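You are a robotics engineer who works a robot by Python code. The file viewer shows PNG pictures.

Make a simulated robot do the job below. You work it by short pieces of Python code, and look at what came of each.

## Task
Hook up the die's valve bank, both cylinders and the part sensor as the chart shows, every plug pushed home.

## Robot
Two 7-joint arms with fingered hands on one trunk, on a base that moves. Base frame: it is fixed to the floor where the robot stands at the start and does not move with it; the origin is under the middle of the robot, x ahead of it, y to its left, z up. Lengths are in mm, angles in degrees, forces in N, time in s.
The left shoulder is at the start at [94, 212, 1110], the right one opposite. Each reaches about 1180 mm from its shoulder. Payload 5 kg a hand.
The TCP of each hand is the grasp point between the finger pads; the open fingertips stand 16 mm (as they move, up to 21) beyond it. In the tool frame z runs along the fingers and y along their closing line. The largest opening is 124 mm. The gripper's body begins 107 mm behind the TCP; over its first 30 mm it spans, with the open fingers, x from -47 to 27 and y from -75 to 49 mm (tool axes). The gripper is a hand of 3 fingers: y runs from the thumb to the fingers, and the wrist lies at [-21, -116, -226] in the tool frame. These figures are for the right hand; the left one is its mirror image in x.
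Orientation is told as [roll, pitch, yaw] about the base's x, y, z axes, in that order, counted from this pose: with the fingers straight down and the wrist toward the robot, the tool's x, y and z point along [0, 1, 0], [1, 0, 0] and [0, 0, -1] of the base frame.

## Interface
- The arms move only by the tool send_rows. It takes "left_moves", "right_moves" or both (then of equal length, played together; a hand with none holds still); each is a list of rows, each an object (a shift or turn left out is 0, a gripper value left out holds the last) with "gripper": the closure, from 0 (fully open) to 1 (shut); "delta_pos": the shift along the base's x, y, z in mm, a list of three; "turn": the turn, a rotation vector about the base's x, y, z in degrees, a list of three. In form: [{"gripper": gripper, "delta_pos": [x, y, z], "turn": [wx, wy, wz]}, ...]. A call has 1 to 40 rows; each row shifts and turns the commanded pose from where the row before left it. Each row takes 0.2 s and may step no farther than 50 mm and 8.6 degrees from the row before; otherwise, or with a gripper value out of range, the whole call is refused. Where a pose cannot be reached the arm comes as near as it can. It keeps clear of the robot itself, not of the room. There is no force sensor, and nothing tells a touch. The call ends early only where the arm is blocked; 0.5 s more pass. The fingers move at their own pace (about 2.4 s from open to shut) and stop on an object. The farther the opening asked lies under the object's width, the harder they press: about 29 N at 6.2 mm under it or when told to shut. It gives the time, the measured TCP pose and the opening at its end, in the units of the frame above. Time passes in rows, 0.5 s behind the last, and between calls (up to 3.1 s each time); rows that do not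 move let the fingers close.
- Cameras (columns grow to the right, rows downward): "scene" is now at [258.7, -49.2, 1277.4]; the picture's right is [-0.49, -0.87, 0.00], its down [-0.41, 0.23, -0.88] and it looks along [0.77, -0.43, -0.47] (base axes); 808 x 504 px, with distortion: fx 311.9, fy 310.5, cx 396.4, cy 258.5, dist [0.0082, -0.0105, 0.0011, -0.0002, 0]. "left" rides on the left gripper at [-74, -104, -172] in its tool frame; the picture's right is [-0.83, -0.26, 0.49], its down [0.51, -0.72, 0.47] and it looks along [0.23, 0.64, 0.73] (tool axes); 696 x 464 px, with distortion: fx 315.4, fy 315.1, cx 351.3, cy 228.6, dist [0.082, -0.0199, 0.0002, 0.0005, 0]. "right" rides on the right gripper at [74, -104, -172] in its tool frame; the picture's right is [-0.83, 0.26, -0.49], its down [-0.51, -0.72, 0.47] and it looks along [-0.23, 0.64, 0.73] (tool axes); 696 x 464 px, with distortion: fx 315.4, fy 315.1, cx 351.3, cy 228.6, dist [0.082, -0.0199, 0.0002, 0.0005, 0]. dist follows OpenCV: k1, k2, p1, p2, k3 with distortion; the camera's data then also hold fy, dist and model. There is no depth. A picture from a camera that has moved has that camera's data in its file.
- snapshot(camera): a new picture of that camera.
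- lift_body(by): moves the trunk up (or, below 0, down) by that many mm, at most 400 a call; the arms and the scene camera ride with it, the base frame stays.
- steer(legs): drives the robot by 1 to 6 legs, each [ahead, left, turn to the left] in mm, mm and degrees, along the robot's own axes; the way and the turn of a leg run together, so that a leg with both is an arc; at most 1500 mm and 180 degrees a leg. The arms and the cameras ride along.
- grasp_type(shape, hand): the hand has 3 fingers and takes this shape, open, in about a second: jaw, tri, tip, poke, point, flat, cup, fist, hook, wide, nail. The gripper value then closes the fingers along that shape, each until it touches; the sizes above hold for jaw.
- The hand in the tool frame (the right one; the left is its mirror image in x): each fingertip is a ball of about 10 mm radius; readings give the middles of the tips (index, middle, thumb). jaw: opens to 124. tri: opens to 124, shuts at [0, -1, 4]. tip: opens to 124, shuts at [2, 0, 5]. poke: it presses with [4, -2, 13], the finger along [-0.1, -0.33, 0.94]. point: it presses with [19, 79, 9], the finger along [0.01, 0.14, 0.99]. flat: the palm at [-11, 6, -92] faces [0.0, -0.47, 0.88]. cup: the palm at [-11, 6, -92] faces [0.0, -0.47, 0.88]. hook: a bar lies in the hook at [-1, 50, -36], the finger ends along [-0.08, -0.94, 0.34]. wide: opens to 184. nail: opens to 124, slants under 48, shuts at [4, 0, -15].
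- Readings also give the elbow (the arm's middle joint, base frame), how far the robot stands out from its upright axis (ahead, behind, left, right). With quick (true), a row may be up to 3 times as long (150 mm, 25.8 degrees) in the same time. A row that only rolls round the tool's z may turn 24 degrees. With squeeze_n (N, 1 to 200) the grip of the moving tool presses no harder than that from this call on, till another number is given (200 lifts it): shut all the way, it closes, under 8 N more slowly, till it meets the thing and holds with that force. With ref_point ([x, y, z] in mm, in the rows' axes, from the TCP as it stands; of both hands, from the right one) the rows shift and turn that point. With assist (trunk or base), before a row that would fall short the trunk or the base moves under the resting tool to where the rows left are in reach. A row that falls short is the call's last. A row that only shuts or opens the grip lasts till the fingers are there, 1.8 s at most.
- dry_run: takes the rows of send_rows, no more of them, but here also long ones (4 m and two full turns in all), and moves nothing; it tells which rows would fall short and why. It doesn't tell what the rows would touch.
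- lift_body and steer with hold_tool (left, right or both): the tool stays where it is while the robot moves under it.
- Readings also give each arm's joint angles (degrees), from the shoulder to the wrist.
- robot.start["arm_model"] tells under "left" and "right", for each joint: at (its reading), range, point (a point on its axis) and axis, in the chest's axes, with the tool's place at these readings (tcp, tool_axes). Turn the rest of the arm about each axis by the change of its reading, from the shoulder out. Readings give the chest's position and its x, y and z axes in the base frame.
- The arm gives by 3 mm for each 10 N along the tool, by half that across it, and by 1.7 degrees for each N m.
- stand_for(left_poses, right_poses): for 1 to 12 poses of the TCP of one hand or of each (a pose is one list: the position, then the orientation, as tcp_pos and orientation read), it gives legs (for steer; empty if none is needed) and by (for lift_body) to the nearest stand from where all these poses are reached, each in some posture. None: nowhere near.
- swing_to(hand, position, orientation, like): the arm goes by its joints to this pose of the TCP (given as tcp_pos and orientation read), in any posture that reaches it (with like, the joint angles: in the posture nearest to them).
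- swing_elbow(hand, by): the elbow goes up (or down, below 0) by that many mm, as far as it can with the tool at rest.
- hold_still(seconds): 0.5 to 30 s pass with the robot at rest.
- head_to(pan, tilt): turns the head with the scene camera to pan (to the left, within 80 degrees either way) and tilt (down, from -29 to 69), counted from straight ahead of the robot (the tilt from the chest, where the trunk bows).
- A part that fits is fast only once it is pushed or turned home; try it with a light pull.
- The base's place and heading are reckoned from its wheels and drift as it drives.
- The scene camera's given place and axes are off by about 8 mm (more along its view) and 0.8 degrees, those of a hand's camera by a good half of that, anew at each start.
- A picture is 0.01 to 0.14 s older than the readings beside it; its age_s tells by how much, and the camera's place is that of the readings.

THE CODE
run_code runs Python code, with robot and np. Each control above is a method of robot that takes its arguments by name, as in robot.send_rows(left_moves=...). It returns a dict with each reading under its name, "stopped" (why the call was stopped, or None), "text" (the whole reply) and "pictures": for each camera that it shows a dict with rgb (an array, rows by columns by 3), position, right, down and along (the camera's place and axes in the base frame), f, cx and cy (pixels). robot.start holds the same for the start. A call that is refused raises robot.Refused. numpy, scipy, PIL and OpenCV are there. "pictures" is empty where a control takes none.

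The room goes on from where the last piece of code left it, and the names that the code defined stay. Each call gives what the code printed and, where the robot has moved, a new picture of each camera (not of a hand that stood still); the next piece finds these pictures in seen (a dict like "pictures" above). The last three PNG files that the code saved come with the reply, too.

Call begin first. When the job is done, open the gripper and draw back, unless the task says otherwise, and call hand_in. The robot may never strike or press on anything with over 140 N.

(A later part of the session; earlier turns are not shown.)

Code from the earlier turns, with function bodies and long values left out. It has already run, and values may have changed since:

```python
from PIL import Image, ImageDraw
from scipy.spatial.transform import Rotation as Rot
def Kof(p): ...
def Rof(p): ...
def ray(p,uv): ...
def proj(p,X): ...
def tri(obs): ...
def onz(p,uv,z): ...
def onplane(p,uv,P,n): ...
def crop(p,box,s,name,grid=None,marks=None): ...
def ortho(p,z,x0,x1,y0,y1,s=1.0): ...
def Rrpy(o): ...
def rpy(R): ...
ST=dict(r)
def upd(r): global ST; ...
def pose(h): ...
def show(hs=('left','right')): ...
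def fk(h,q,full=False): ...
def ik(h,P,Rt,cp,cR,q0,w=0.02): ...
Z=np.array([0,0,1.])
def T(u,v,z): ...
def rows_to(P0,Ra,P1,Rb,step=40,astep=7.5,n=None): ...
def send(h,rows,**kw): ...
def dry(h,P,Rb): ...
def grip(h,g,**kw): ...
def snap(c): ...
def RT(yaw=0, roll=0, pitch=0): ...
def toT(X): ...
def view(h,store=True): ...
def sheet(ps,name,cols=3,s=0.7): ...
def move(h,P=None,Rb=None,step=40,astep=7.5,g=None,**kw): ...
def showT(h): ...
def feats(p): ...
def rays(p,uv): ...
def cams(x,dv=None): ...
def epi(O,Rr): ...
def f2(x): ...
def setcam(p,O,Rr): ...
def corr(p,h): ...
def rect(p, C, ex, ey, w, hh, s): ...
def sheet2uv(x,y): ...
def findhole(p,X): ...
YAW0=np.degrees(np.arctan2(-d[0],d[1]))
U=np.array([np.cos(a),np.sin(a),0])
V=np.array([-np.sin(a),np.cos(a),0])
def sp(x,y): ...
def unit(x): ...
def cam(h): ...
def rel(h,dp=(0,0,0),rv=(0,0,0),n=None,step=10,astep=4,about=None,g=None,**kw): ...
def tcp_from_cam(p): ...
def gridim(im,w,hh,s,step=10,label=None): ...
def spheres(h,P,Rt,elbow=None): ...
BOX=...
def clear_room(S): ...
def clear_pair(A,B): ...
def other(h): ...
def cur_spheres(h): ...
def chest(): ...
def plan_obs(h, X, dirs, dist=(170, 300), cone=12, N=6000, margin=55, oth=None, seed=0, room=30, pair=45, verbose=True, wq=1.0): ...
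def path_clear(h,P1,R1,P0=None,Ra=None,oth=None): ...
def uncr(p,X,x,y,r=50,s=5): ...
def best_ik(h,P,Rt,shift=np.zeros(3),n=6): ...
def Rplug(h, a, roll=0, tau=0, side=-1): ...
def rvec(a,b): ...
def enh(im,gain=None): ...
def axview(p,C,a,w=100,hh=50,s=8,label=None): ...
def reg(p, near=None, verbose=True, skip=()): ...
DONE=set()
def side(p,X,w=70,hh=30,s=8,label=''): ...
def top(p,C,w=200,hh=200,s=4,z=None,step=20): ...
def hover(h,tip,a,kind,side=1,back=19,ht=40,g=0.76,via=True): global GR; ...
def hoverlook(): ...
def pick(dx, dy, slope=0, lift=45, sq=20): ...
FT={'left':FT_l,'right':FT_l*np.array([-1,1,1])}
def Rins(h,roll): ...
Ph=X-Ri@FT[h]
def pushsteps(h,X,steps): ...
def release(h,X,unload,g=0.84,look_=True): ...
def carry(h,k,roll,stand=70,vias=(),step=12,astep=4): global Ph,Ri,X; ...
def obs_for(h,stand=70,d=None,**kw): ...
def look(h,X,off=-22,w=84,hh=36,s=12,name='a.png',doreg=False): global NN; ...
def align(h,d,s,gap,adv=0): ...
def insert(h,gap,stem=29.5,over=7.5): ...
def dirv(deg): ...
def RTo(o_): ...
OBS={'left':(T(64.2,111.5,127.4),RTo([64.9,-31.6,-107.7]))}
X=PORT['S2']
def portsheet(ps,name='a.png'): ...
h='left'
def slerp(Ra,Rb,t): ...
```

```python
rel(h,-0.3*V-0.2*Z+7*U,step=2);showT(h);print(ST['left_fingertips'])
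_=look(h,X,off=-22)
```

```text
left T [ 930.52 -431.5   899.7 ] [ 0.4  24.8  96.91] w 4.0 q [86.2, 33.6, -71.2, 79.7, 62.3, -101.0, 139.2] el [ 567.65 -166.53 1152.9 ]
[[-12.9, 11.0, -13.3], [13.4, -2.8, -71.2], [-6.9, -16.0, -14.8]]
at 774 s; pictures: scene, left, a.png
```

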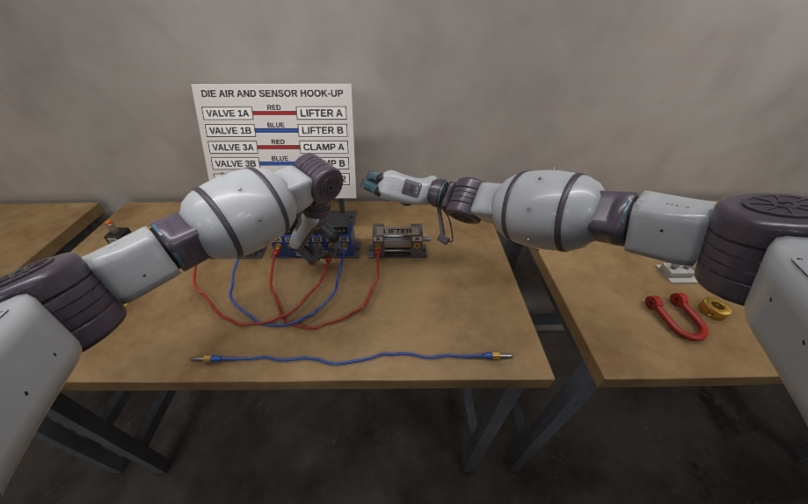

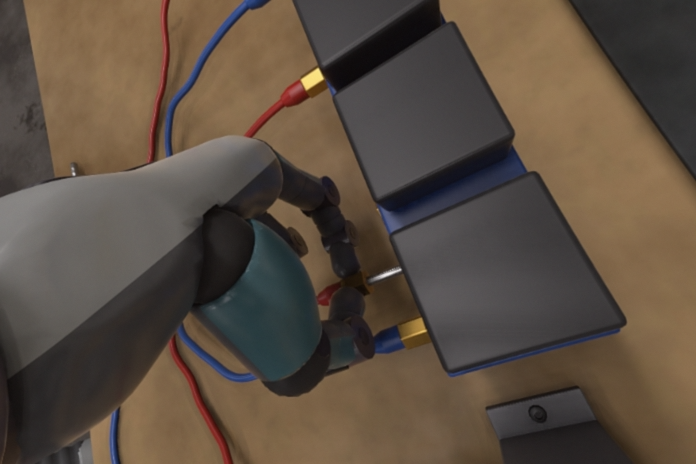

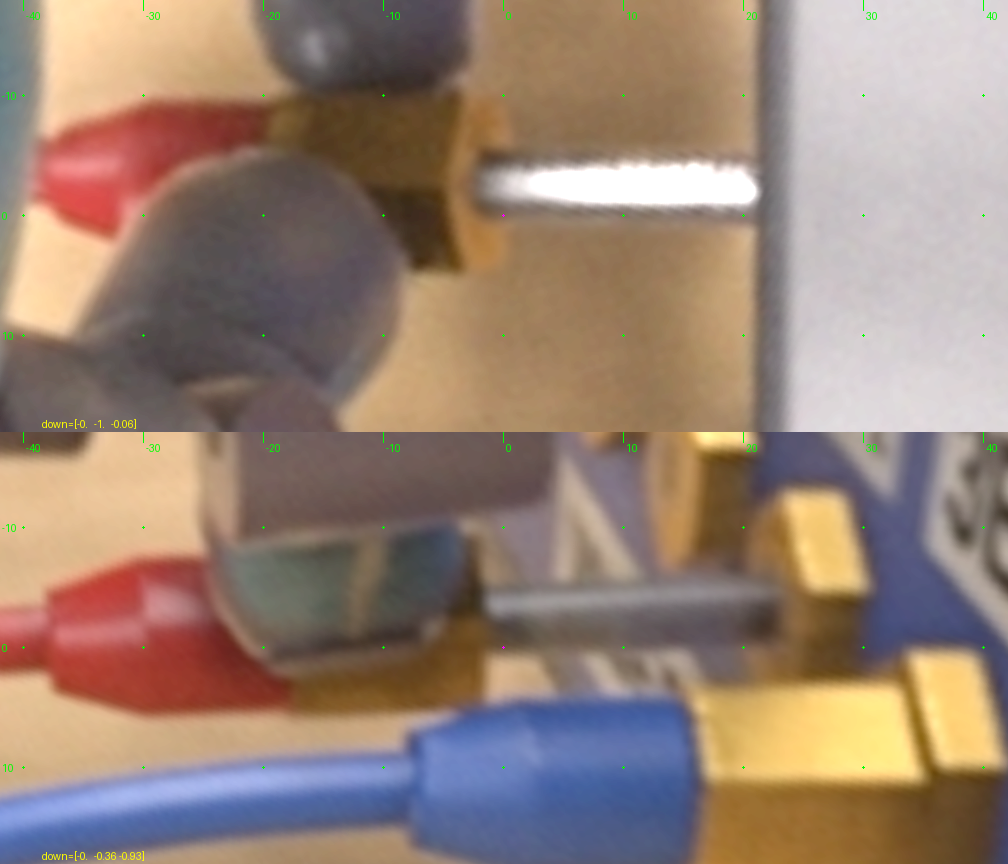

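```python
rel(h,0.5*Z+12*U,step=2);showT(h);print(ST['left_fingertips'])
_=look(h,X,off=-22)
```

```text
left T [ 941.28 -433.17  902.8 ] [ 0.   24.7  96.51] w 4.1 q [86.7, 32.5, -71.1, 77.5, 61.8, -100.5, 137.8] el [ 571.93 -174.94 1158.7 ]
[[-8.2, 10.9, -13.6], [13.4, -2.8, -71.2], [-6.3, -17.2, -14.8]]
at 776 s; pictures: scene, left, a.png
```

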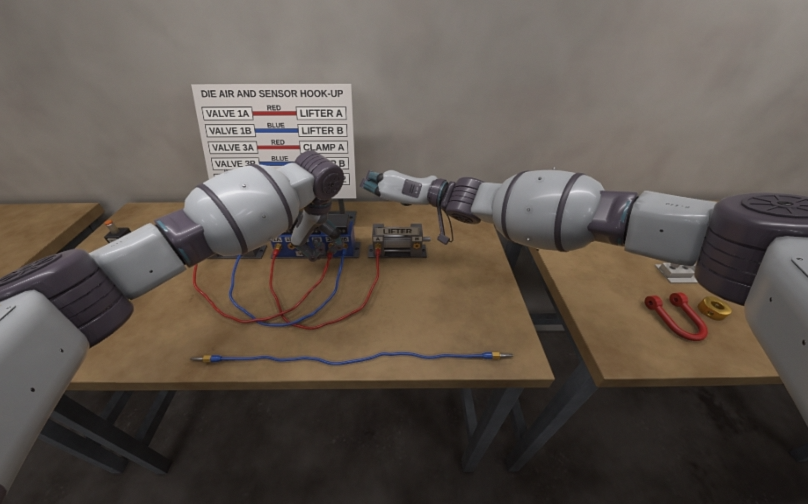

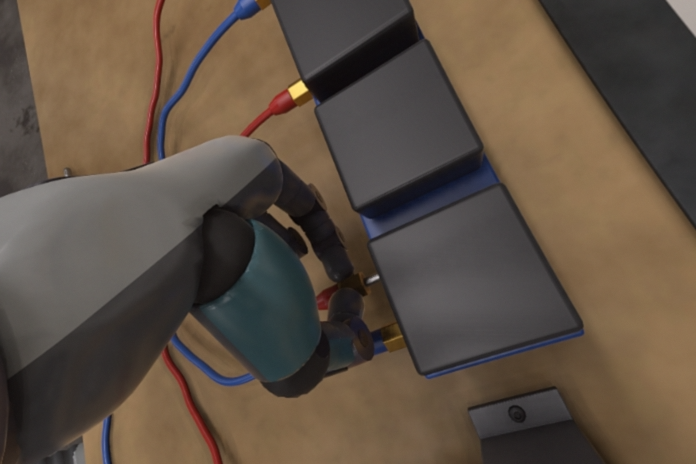

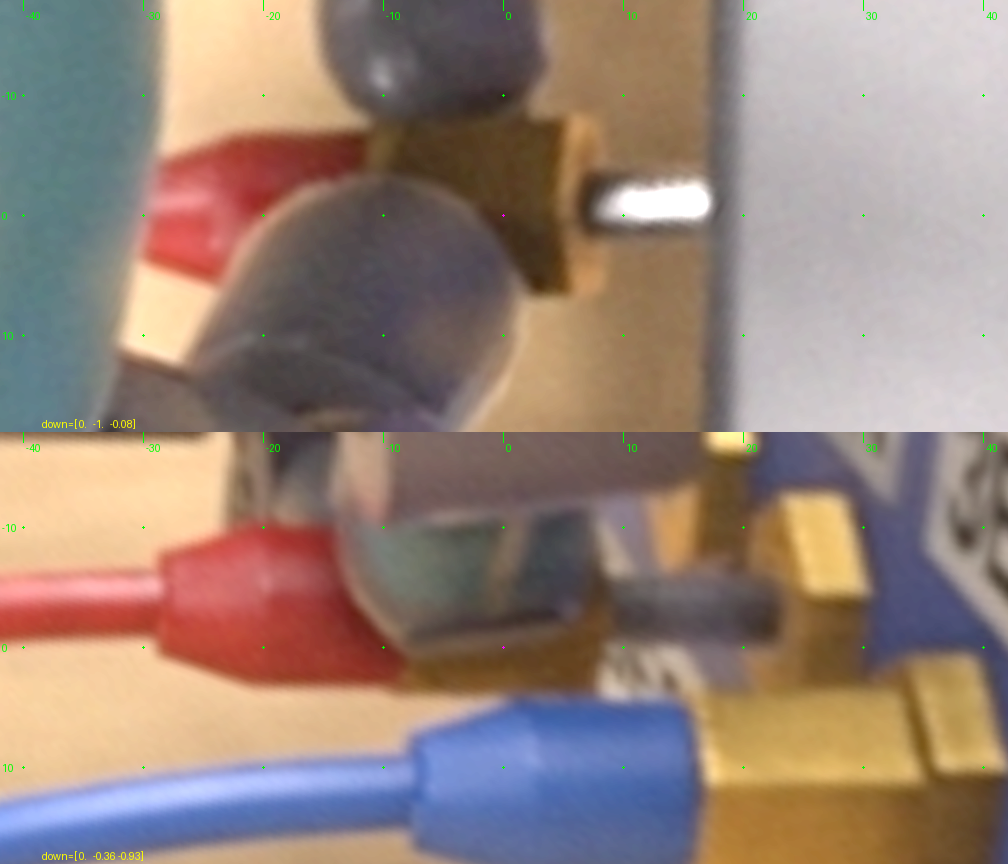

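```python
grip(h,0.84)
gap=14.5
Ri=Rins(h,-25);Pn=X-gap*U-Ri@FT[h]-2*U+0.6*V
move(h,Pn,Ri,step=5,astep=3);showT(h)
_=look(h,X,off=-22)
```

```text
left T [ 940.76 -432.67  902.3 ] [-6.5  25.3  92.01] w 20.8 q [85.4, 34.9, -71.2, 82.8, 57.9, -96.6, 139.5] el [ 557.41 -154.45 1149.9 ]
at 778 s; pictures: scene, left, a.png
```

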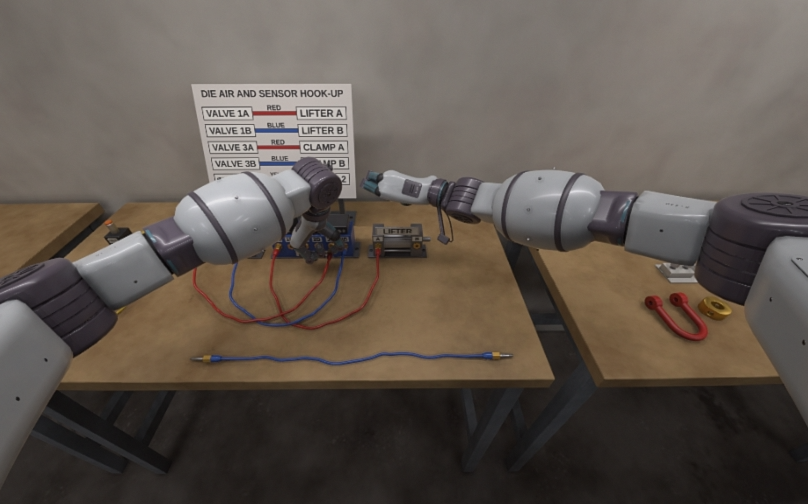

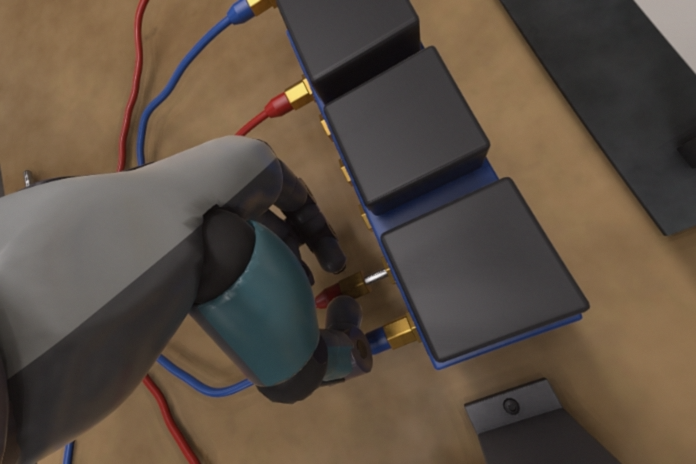

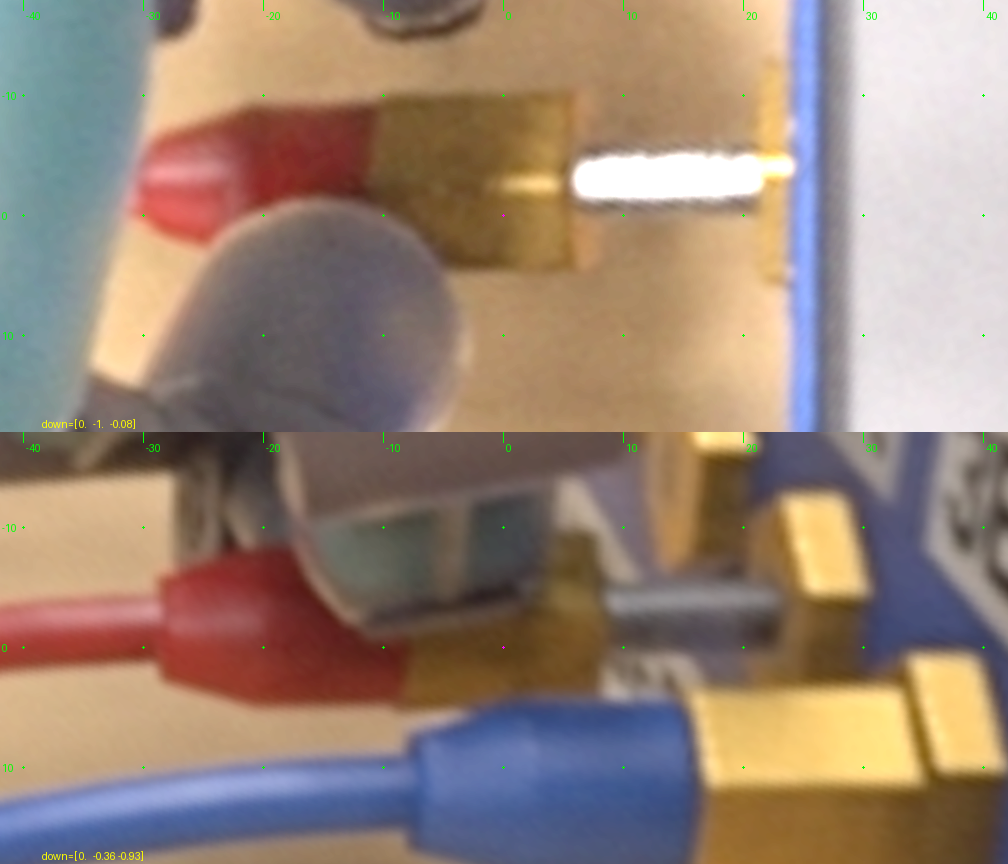

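```python
rel(h,-1.2*U-0.4*V-0.5*Z,step=2)
grip(h,1.0,squeeze_n=8)
for s_ in (18,29):
    rel(h,g=1.0,n=3,squeeze_n=s_);print(ST[h+'_gripper_width'])
pushsteps(h,X,(0,15,4.5,3))
```

```text
5.3
4.8
left T [ 938.96 -432.83  901.  ] [-6.5  25.3  92.01] w 4.8 q [85.7, 35.1, -72.0, 82.9, 58.4, -96.2, 139.9] el [ 558.02 -155.95 1157.4 ]
left T [ 952.24 -432.86  902.2 ] [-6.6  25.1  92.01] w 4.7 q [86.0, 33.9, -71.8, 80.3, 58.1, -95.8, 138.5] el [ 562.38 -163.74 1154.6 ]
left T [ 958.05 -433.3   901.7 ] [-6.5  25.1  92.01] w 4.7 q [86.3, 33.4, -71.8, 79.2, 58.0, -95.7, 137.9] el [ 567.01 -172.38 1156.2 ]
left T [ 958.14 -433.28  901.5 ] [-6.6  25.1  92.01] w 4.7 q [86.2, 33.3, -71.8, 78.9, 58.0, -95.6, 137.8] el [ 569.49 -169.01 1158.7 ]
at 786 s; pictures: scene, left, a.png
```

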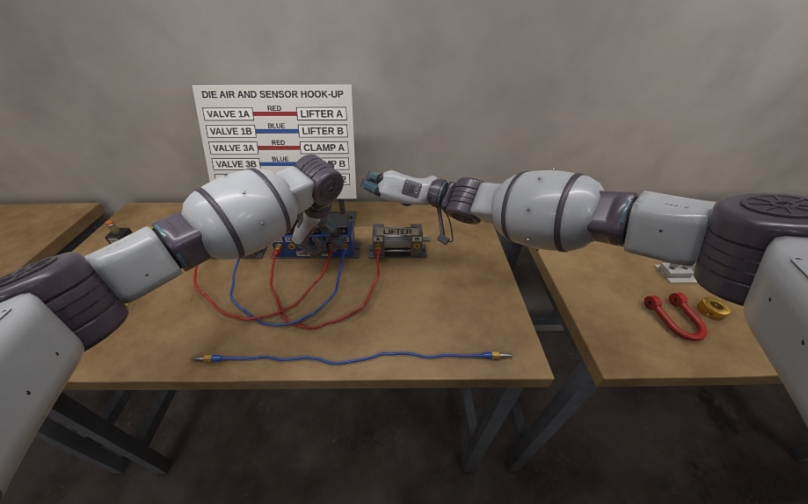

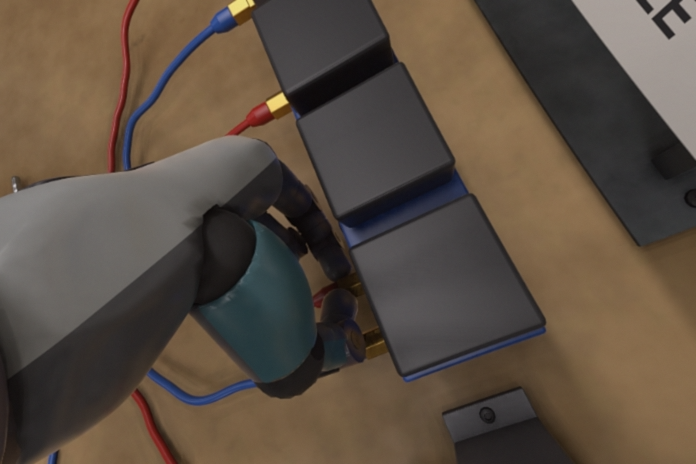

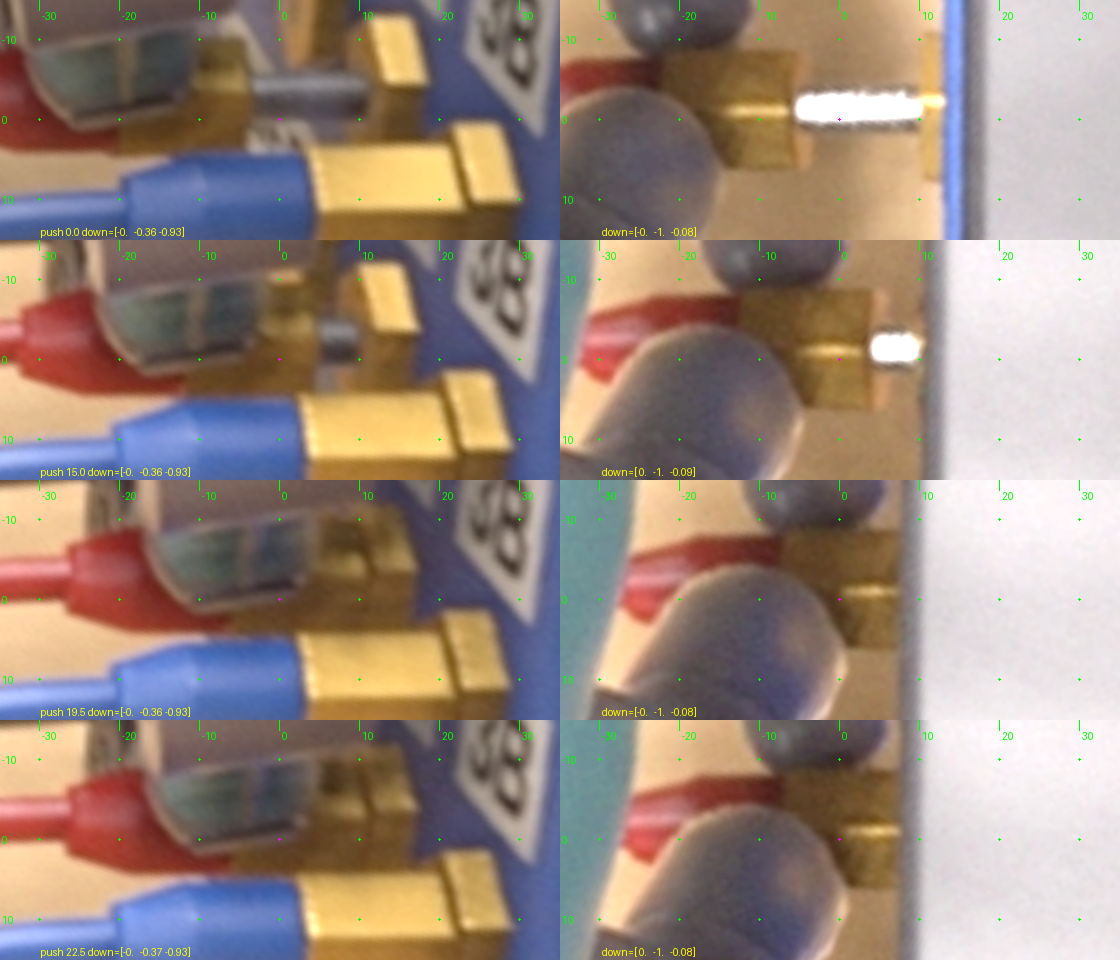

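```python
release(h,X,6.0);DONE.add('3A')
```

```text
left T [ 911.21 -406.07  959.4 ] [-6.5  25.2  92.01] w 21.0 q [87.2, 40.6, -69.5, 91.3, 61.2, -101.1, 141.3] el [ 543.24 -119.28 1173.7 ]
at 791 s; pictures: scene, left, a.png
```

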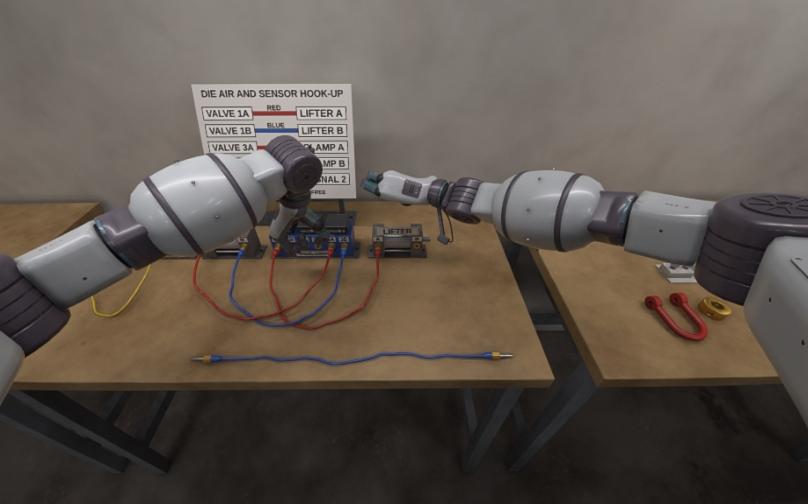

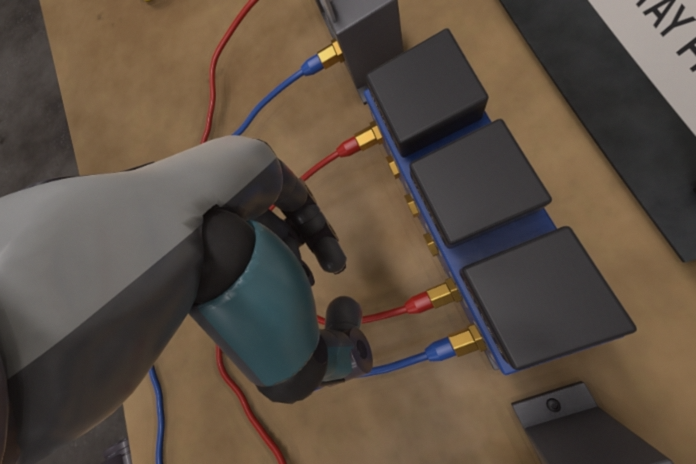

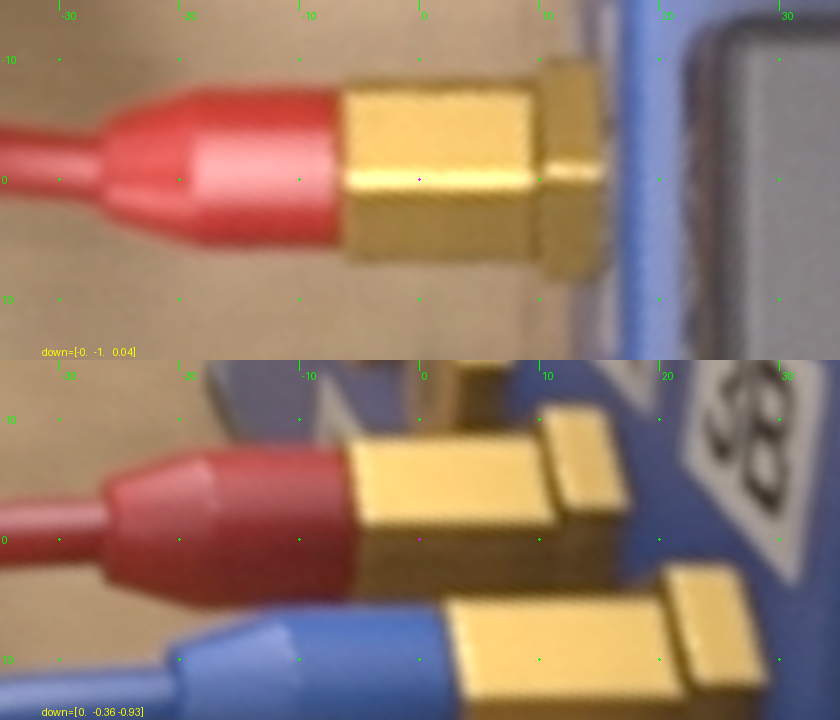

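```python
BOX+= [((900,-479,860),(977,-420,920))]
rel('right',-250*V+70*Z-100*U,step=25)
P,R=pose('right');print(dry('right',T(880,-1080,1130),R).split('\n')[0],path_clear('right',T(880,-1080,1130),R))
move('right',T(880,-1080,1130),R,step=25);showT('right')
move(h,T(850,-430,1020),pose(h)[1],step=25)
Rg=Rplug('left',-V,side=1)
for P in (T(700,-790,990),T(660,-808,895)):
    print(dry(h,P,Rg).split('\n')[0],path_clear(h,P,Rg))
```

```text
every row is in reach (153, 336)
right T [  879.2  -1078.89  1128.6 ] [-65.4  -29.7  108.61] w 6.7 q [120.5, 73.9, -122.4, 79.4, 19.9, 61.9, 13.6] el [  328.58 -1275.36  1323.3 ]
every row is in reach (94, 256)
every row is in reach (17, 278)
at 798 s; pictures: scene, right, left
```

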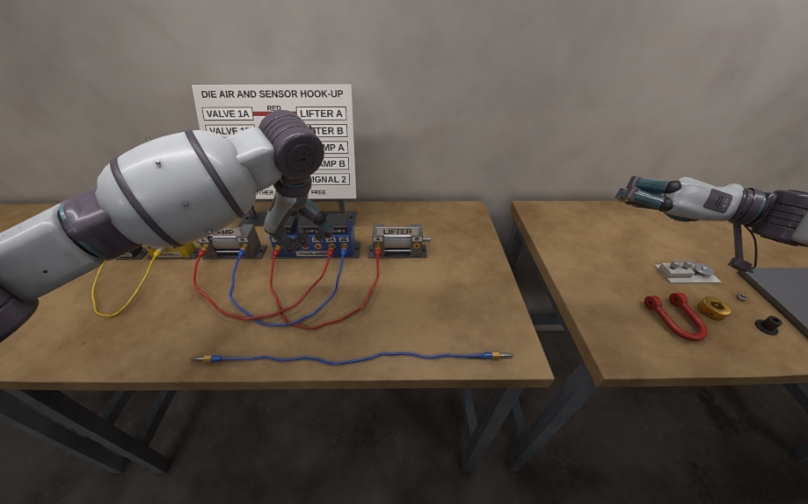

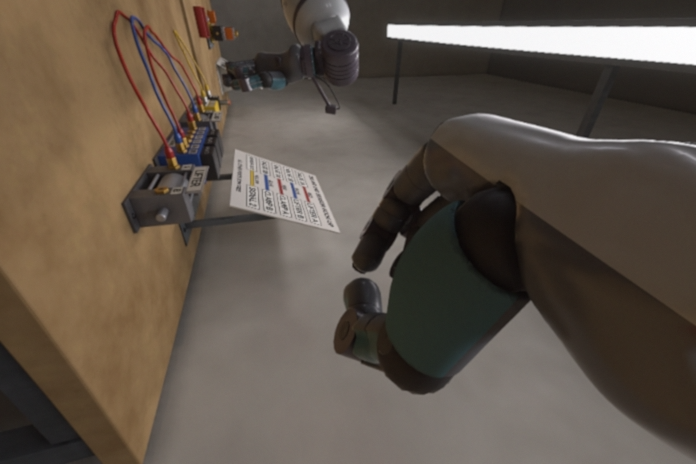

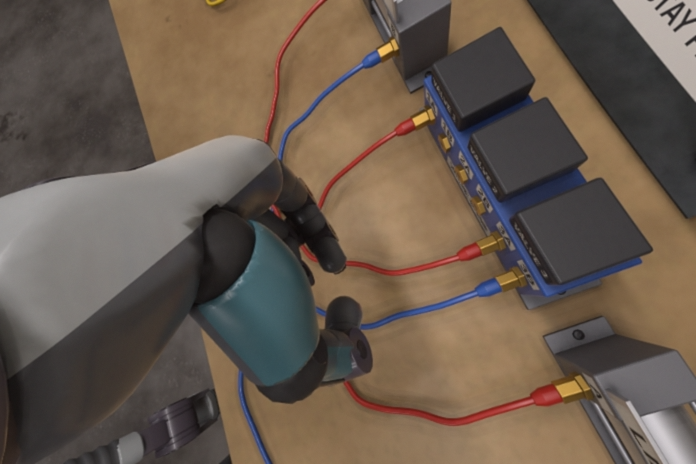

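```python
move(h,T(690,-790,990),Rg,step=25,astep=6);showT(h)
p=cam(h)
im=top(p,T(665,-825,867.4),w=200,hh=160,s=5)
Image.fromarray(np.array(im)).save('a.png')
```

```text
left T [ 691.38 -790.4   992.3 ] [0.1  0.2  2.11] w 20.9 q [103.1, 12.2, -96.0, 115.0, 45.5, -96.5, 105.3] el [ 646.4  -337.58 1252.4 ]
at 802 s; pictures: scene, left, a.png
```

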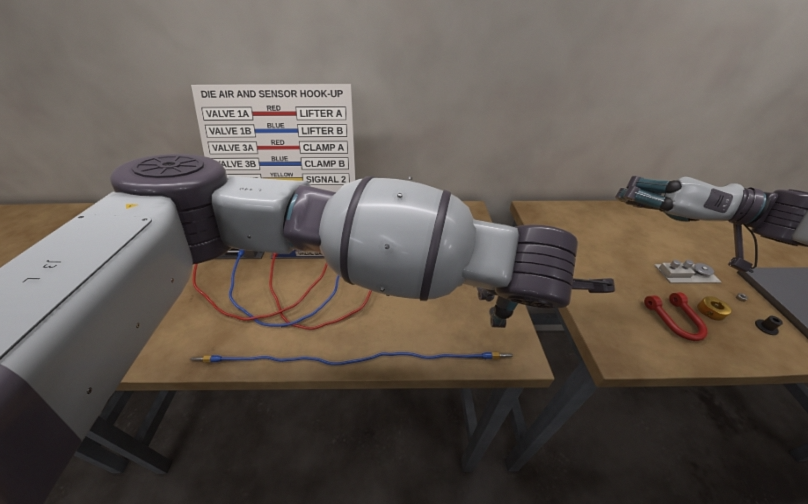

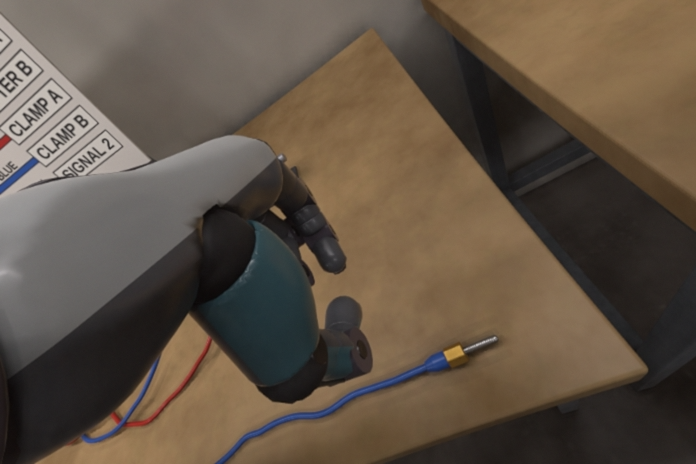

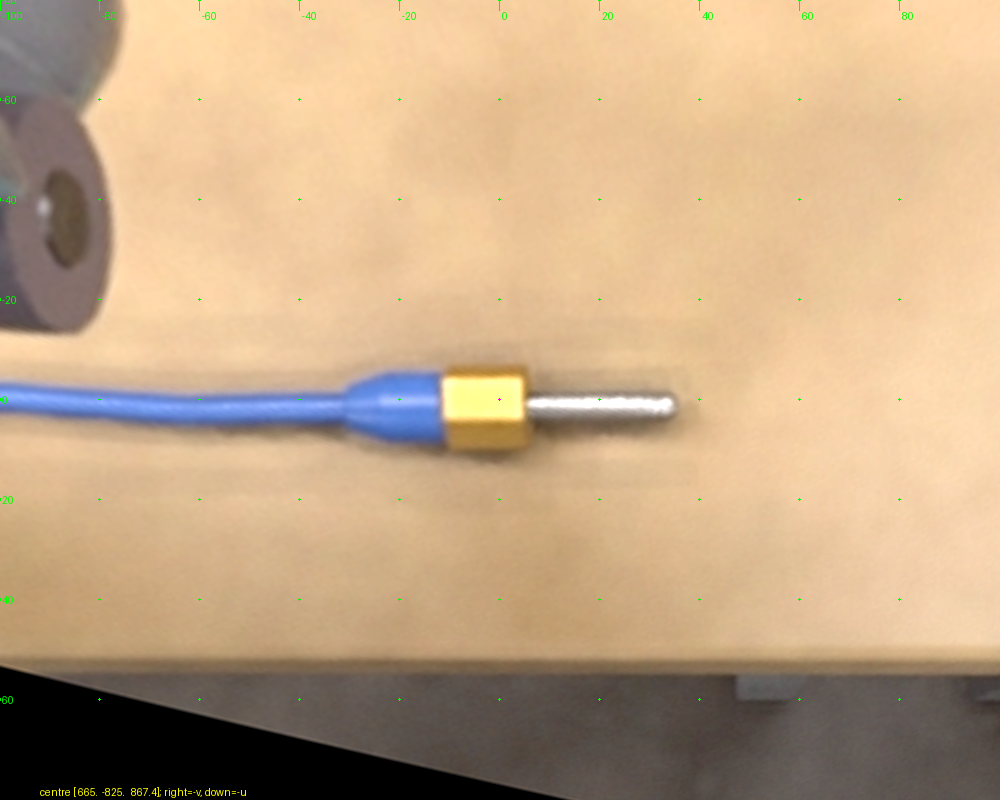

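```python
p=hover(h,T(663.6,-860.6,0),T(0.4,-66,0)-T(0,0,0),'h',back=19.5,g=0.76)
```

```text
every row is in reach (57, 261)
left T [ 663.59 -813.16  894.9 ] [-0.2   0.1   2.31] w 28.3 q [96.4, 8.3, -102.4, 111.7, 37.5, -94.7, 110.3] el [ 638.47 -369.53 1191.7 ]
tcp [ 662.6  -812.24  894.79] plan [ 663.3 -811.4  895. ]
at 805 s; pictures: scene, left, a.png
```

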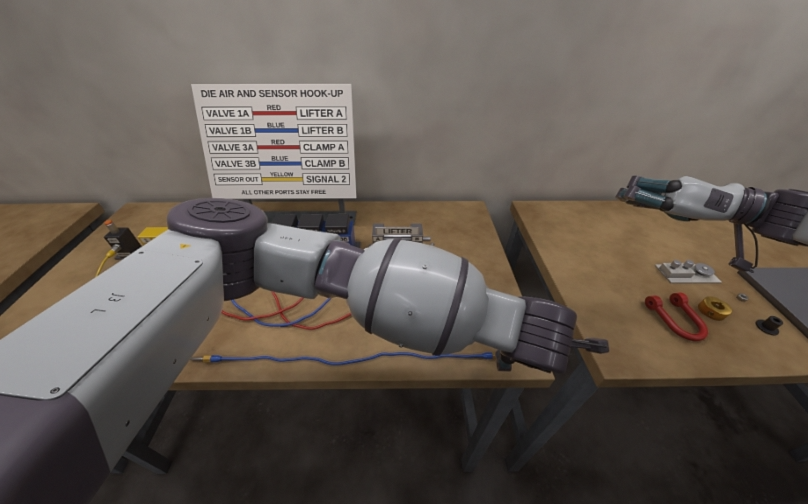

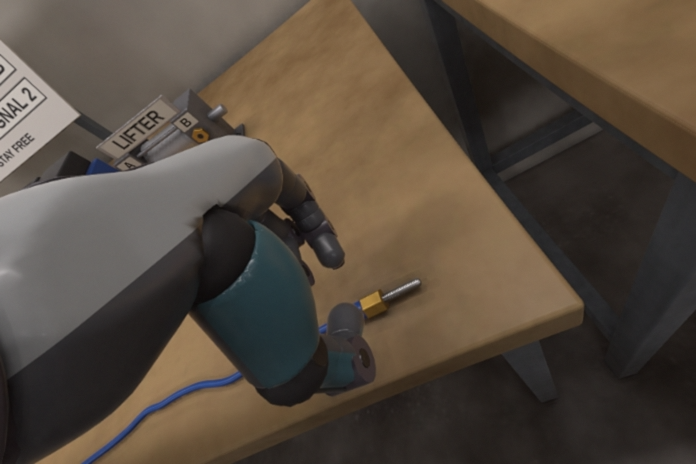

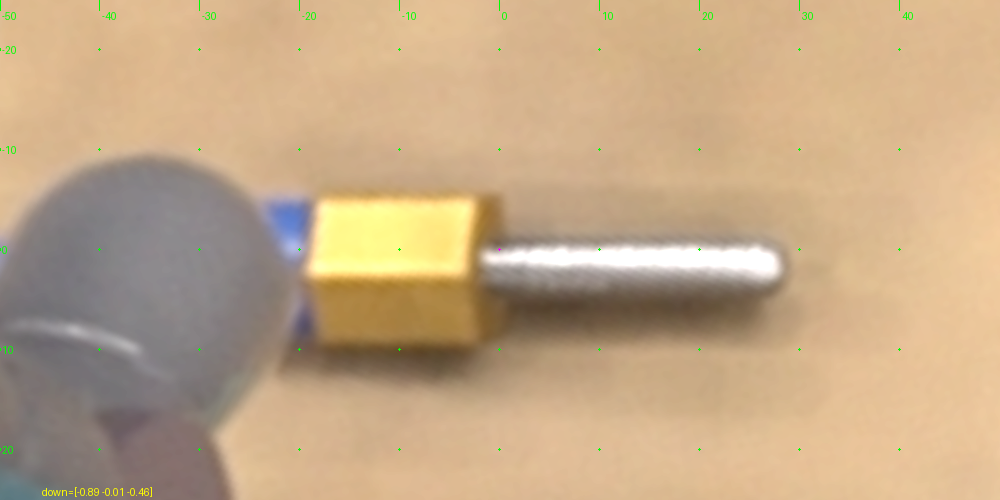

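```python
pick(-1.8,2.0,-0.005,lift=45);print(ST['left_fingertips'])
```

```text
left T [ 661.87 -810.75  855.6 ] [-0.2   0.    2.81] w 29.2 q [94.0, 8.2, -105.0, 109.8, 34.4, -92.8, 111.5] el [ 635.61 -368.08 1172.6 ]
widths [10.2, 10.1, 7.6, 6.3, 4.2, 3.9]
left T [ 662.06 -808.67  900.6 ] [-0.2   0.2   2.91] w 3.9 q [96.7, 8.6, -102.4, 112.4, 38.0, -95.1, 111.0] el [ 639.57 -366.96 1197.  ]
[[-12.1, 10.3, -13.9], [11.4, -3.2, -71.5], [-4.1, -16.0, -14.7]]
at 815 s; pictures: scene, left, a.png
```

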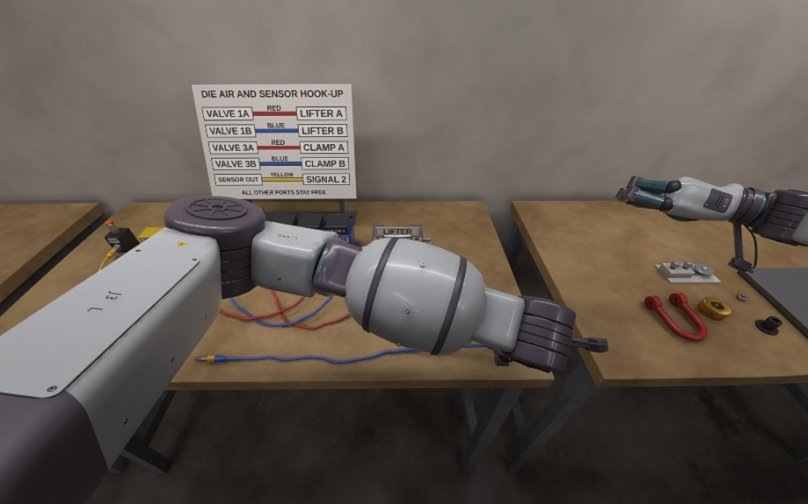

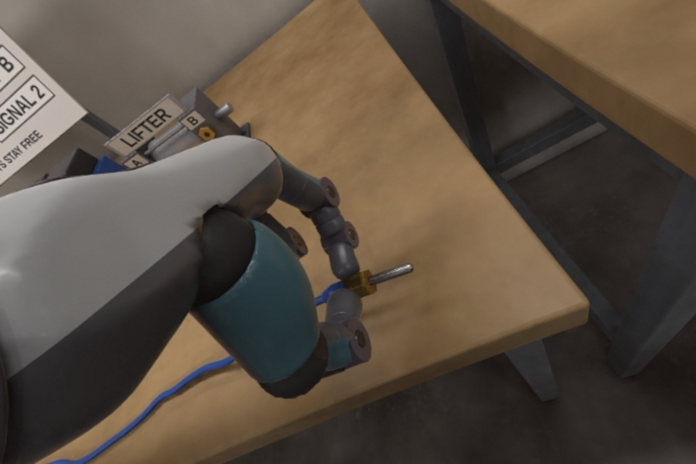

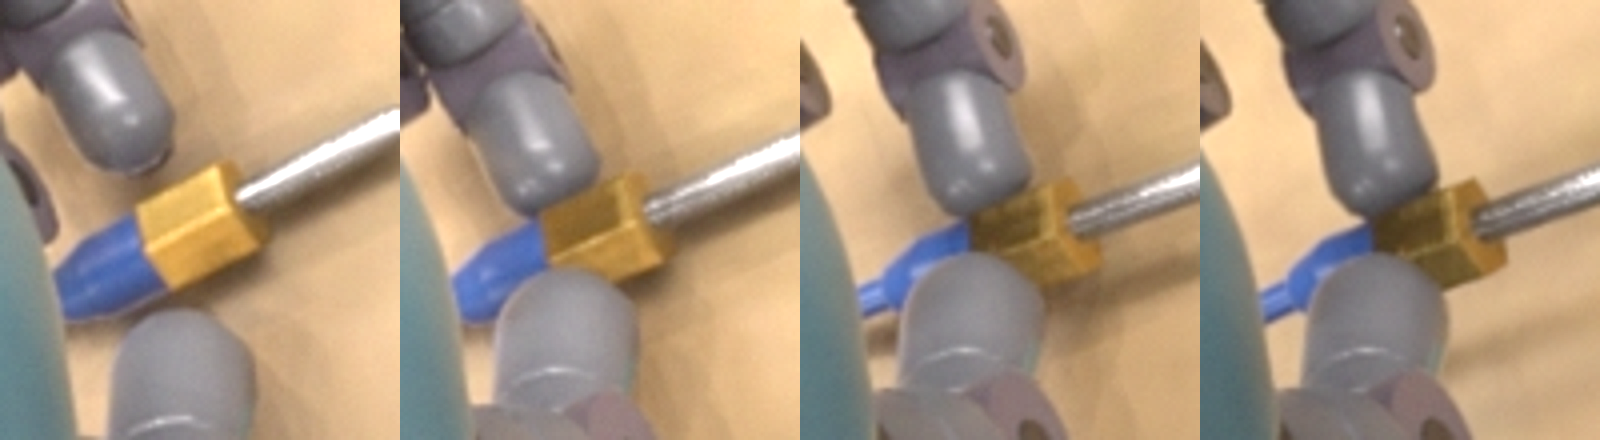

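```python
P0,R0=pose(h)
Ri=Rins(h,-25)
ok=carry(h,'LB',-25,stand=75,vias=[(T(740,-800,915),slerp(R0,Ri,0.15)),(T(830,-750,925),slerp(R0,Ri,0.5)),(T(872,-690,915),slerp(R0,Ri,0.9))])
print(ok,ST['left_fingertips'])
```

```text
every row is in reach
left T [ 882.15 -670.54  902.8 ] [ -2.    25.8  102.21] w 4.1 q [84.0, 14.4, -70.5, 79.8, 58.0, -107.1, 162.3] el [ 605.99 -318.32 1118.4 ]
True [[-6.2, 11.3, -15.0], [11.4, -3.2, -71.5], [-5.4, -16.4, -15.8]]
at 823 s; pictures: scene, left
```

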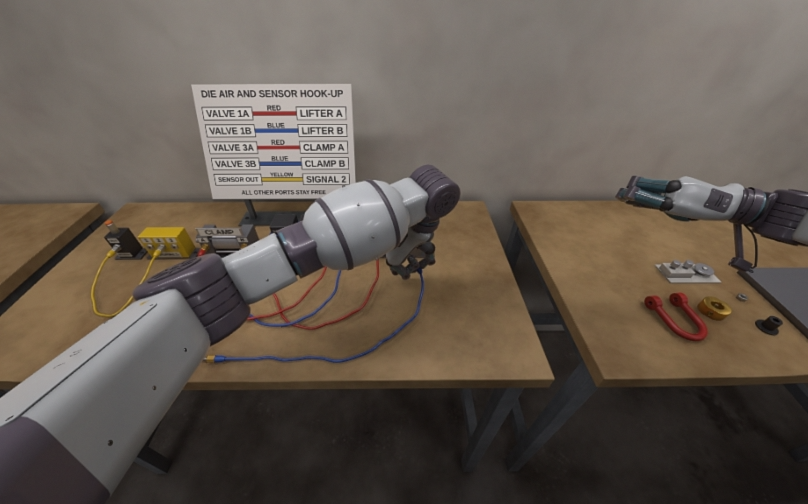

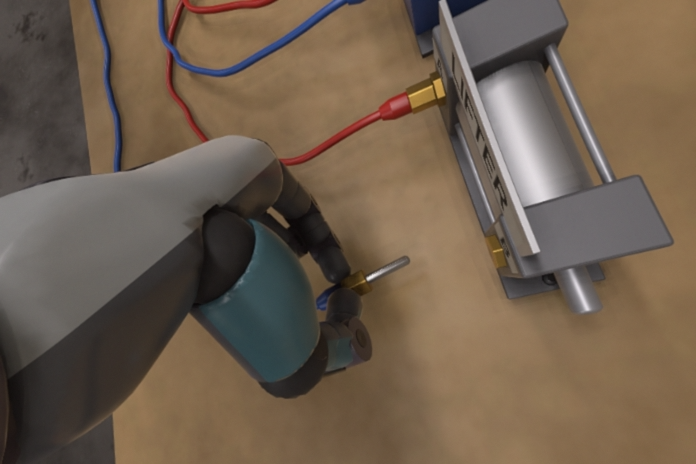

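```python
print(ST['text'])
print(np.degrees(Rot.from_matrix(Ri@pose(h)[1].T).as_rotvec()), toT(Ph-75*U))
print(Ri,Rins(h,-25))
```

```text
clock: 822.6
left_tcp_pos: [729.1, -834.4, 902.8]
left_orientation: [-2.0, 25.8, 90.6]
left_gripper_width: 4.1
left_shape: nail
left_fingertips: [[-6.2, 11.3, -15.0], [11.4, -3.2, -71.5], [-5.4, -16.4, -15.8]]
left_joint angles: [84.0, 14.4, -70.5, 79.8, 58.0, -107.1, 162.3]
left_elbow: [529.5, -433.8, 1118.4]
right_tcp_pos: [643.5, -1235.7, 1130.1]
right_orientation: [-65.6, -29.5, 97.0]
right_gripper_width: 6.7
right_shape: nail
right_fingertips: [[6.0, 13.7, -13.7], [-13.0, -4.2, -57.0], [3.1, -13.9, -16.3]]
right_joint angles: [120.7, 74.0, -122.3, 79.5, 19.7, 61.8, 13.6]
right_elbow: [65.8, -1314.9, 1324.1]
left joints allow a turn about the tool's z of: [360.0, -20.0]
trunk travel left (down, up): [-499.0, 65.0]
robot x, y, heading: [0.6, -621.2, -12.3]
stands out: [847.0, 260.0, 387.0, 774.0]
chest position: [30.1, -628.3, 1318.5]
chest axes: [[0.92, -0.2002, -0.337], [0.2127, 0.9771, 0.0001], [0.3292, -0.0718, 0.9415]]
head pan, tilt: [0.0, 41.9]
[ 0.09 -0.25 -0.08] [ 881.01 -670.96  902.16]
[[-0.98  0.18  0.04]
 [ 0.14  0.89 -0.44]
 [-0.12 -0.42 -0.9 ]] [[-0.98  0.18  0.04]
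 [ 0.14  0.89 -0.44]
 [-0.12 -0.42 -0.9 ]]
at 823 s; pictures: none, as the robot has not moved
```

```python
print(Rrpy([-2,25.8,90.6]));print(Rrpy([-7.4,24.9,79.0]));print(rpy(Ri),ST['left_orientation'],pose('left')[1],YAW0)
p=cam('left');print(p['right'],p['down'],p['along'])
```

```text
[[-0.98  0.17  0.04]
 [ 0.14  0.89 -0.44]
 [-0.11 -0.43 -0.9 ]]
[[-0.94  0.35  0.05]
 [ 0.3   0.85 -0.44]
 [-0.19 -0.4  -0.9 ]]
[-2.28 25.71 90.4 ] [-2.0, 25.8, 90.6] [[-0.98  0.17  0.04]
 [ 0.14  0.89 -0.44]
 [-0.11 -0.43 -0.9 ]] -11.61405011291715
[ 0.85 -0.43 -0.3 ] [-0.48 -0.87 -0.13] [-0.21  0.25 -0.95]
at 823 s; pictures: none, as the robot has not moved
```

```python
R0=np.array([[0,1,0],[1,0,0],[0,0,-1]],float).T
print(rpy(Ri),pose(h)[1])
Ri=Rins(h,-25);Ph=X-Ri@FT[h]-0.5*U
move(h,Ph-75*U,Ri,step=8,astep=3);showT(h);print(ST['left_fingertips'])
o=(X+OBS['right'][0],OBS['right'][1])
print(toT(o[0]),dry('right',o[0],o[1]).split('\n')[0],path_clear('right',o[0]-60*V+30*Z-40*U,o[1]),path_clear('right',o[0],o[1]))
```

```text
[-7.4  25.02 78.69] [[-1.   -0.01  0.04]
 [-0.03  0.9  -0.43]
 [-0.03 -0.44 -0.9 ]]
left T [ 880.5  -670.47  901.8 ] [-7.4  25.3  90.21] w 4.2 q [84.7, 16.5, -73.9, 84.4, 54.4, -103.4, 156.2] el [ 606.71 -301.43 1122.1 ]
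[[-6.2, 11.3, -15.0], [11.4, -3.2, -71.5], [-4.2, -16.3, -16.4]]
[1041.31 -781.86 1037.36] every row is in reach (90, 98) (60, 57)
at 824 s; pictures: scene, left
```

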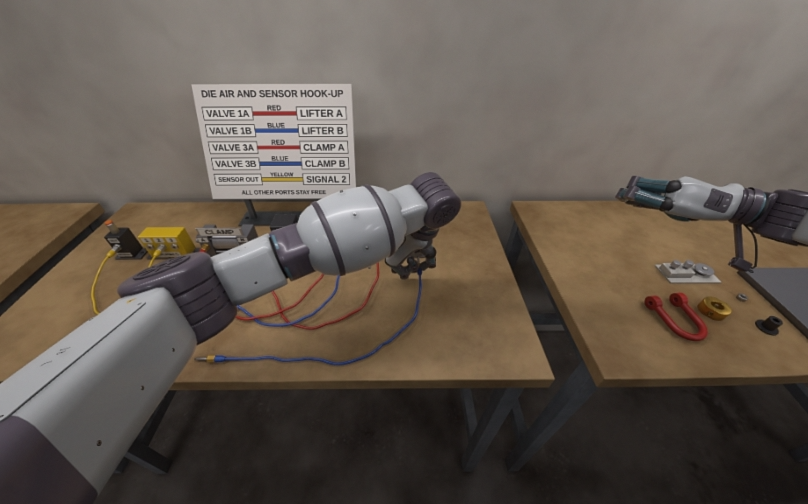

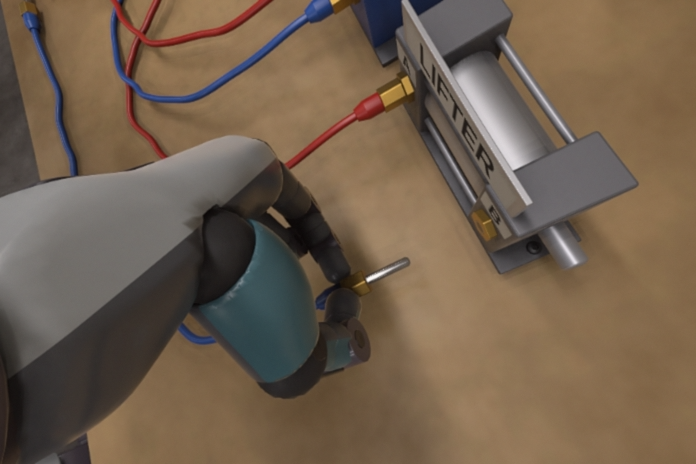

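```python
move('right',o[0]-60*V+30*Z-40*U,o[1],step=25);move('right',o[0],o[1],step=15);showT('right')
print('clear at home',path_clear(h,Ph,Ri))
rel(h,34*U,step=6);showT(h);print(ST['left_fingertips'])
_=look(h,X,off=-22)
```

```text
right T [1040.88 -782.17 1035.4 ] [-64.4  -31.8  107.61] w 6.7 q [105.1, 44.5, -113.1, 71.8, 38.7, 43.9, -1.5] el [  529.86 -1138.54  1265.4 ]
clear at home (3, 44)
left T [ 914.83 -670.56  901.7 ] [-7.3  25.3  89.81] w 4.1 q [86.3, 14.7, -74.0, 78.0, 54.5, -101.3, 152.1] el [ 615.67 -313.78 1134.1 ]
[[-9.2, 10.6, -14.1], [11.4, -3.2, -71.5], [-3.7, -15.4, -16.2]]
at 830 s; pictures: scene, right, left, a.png
```

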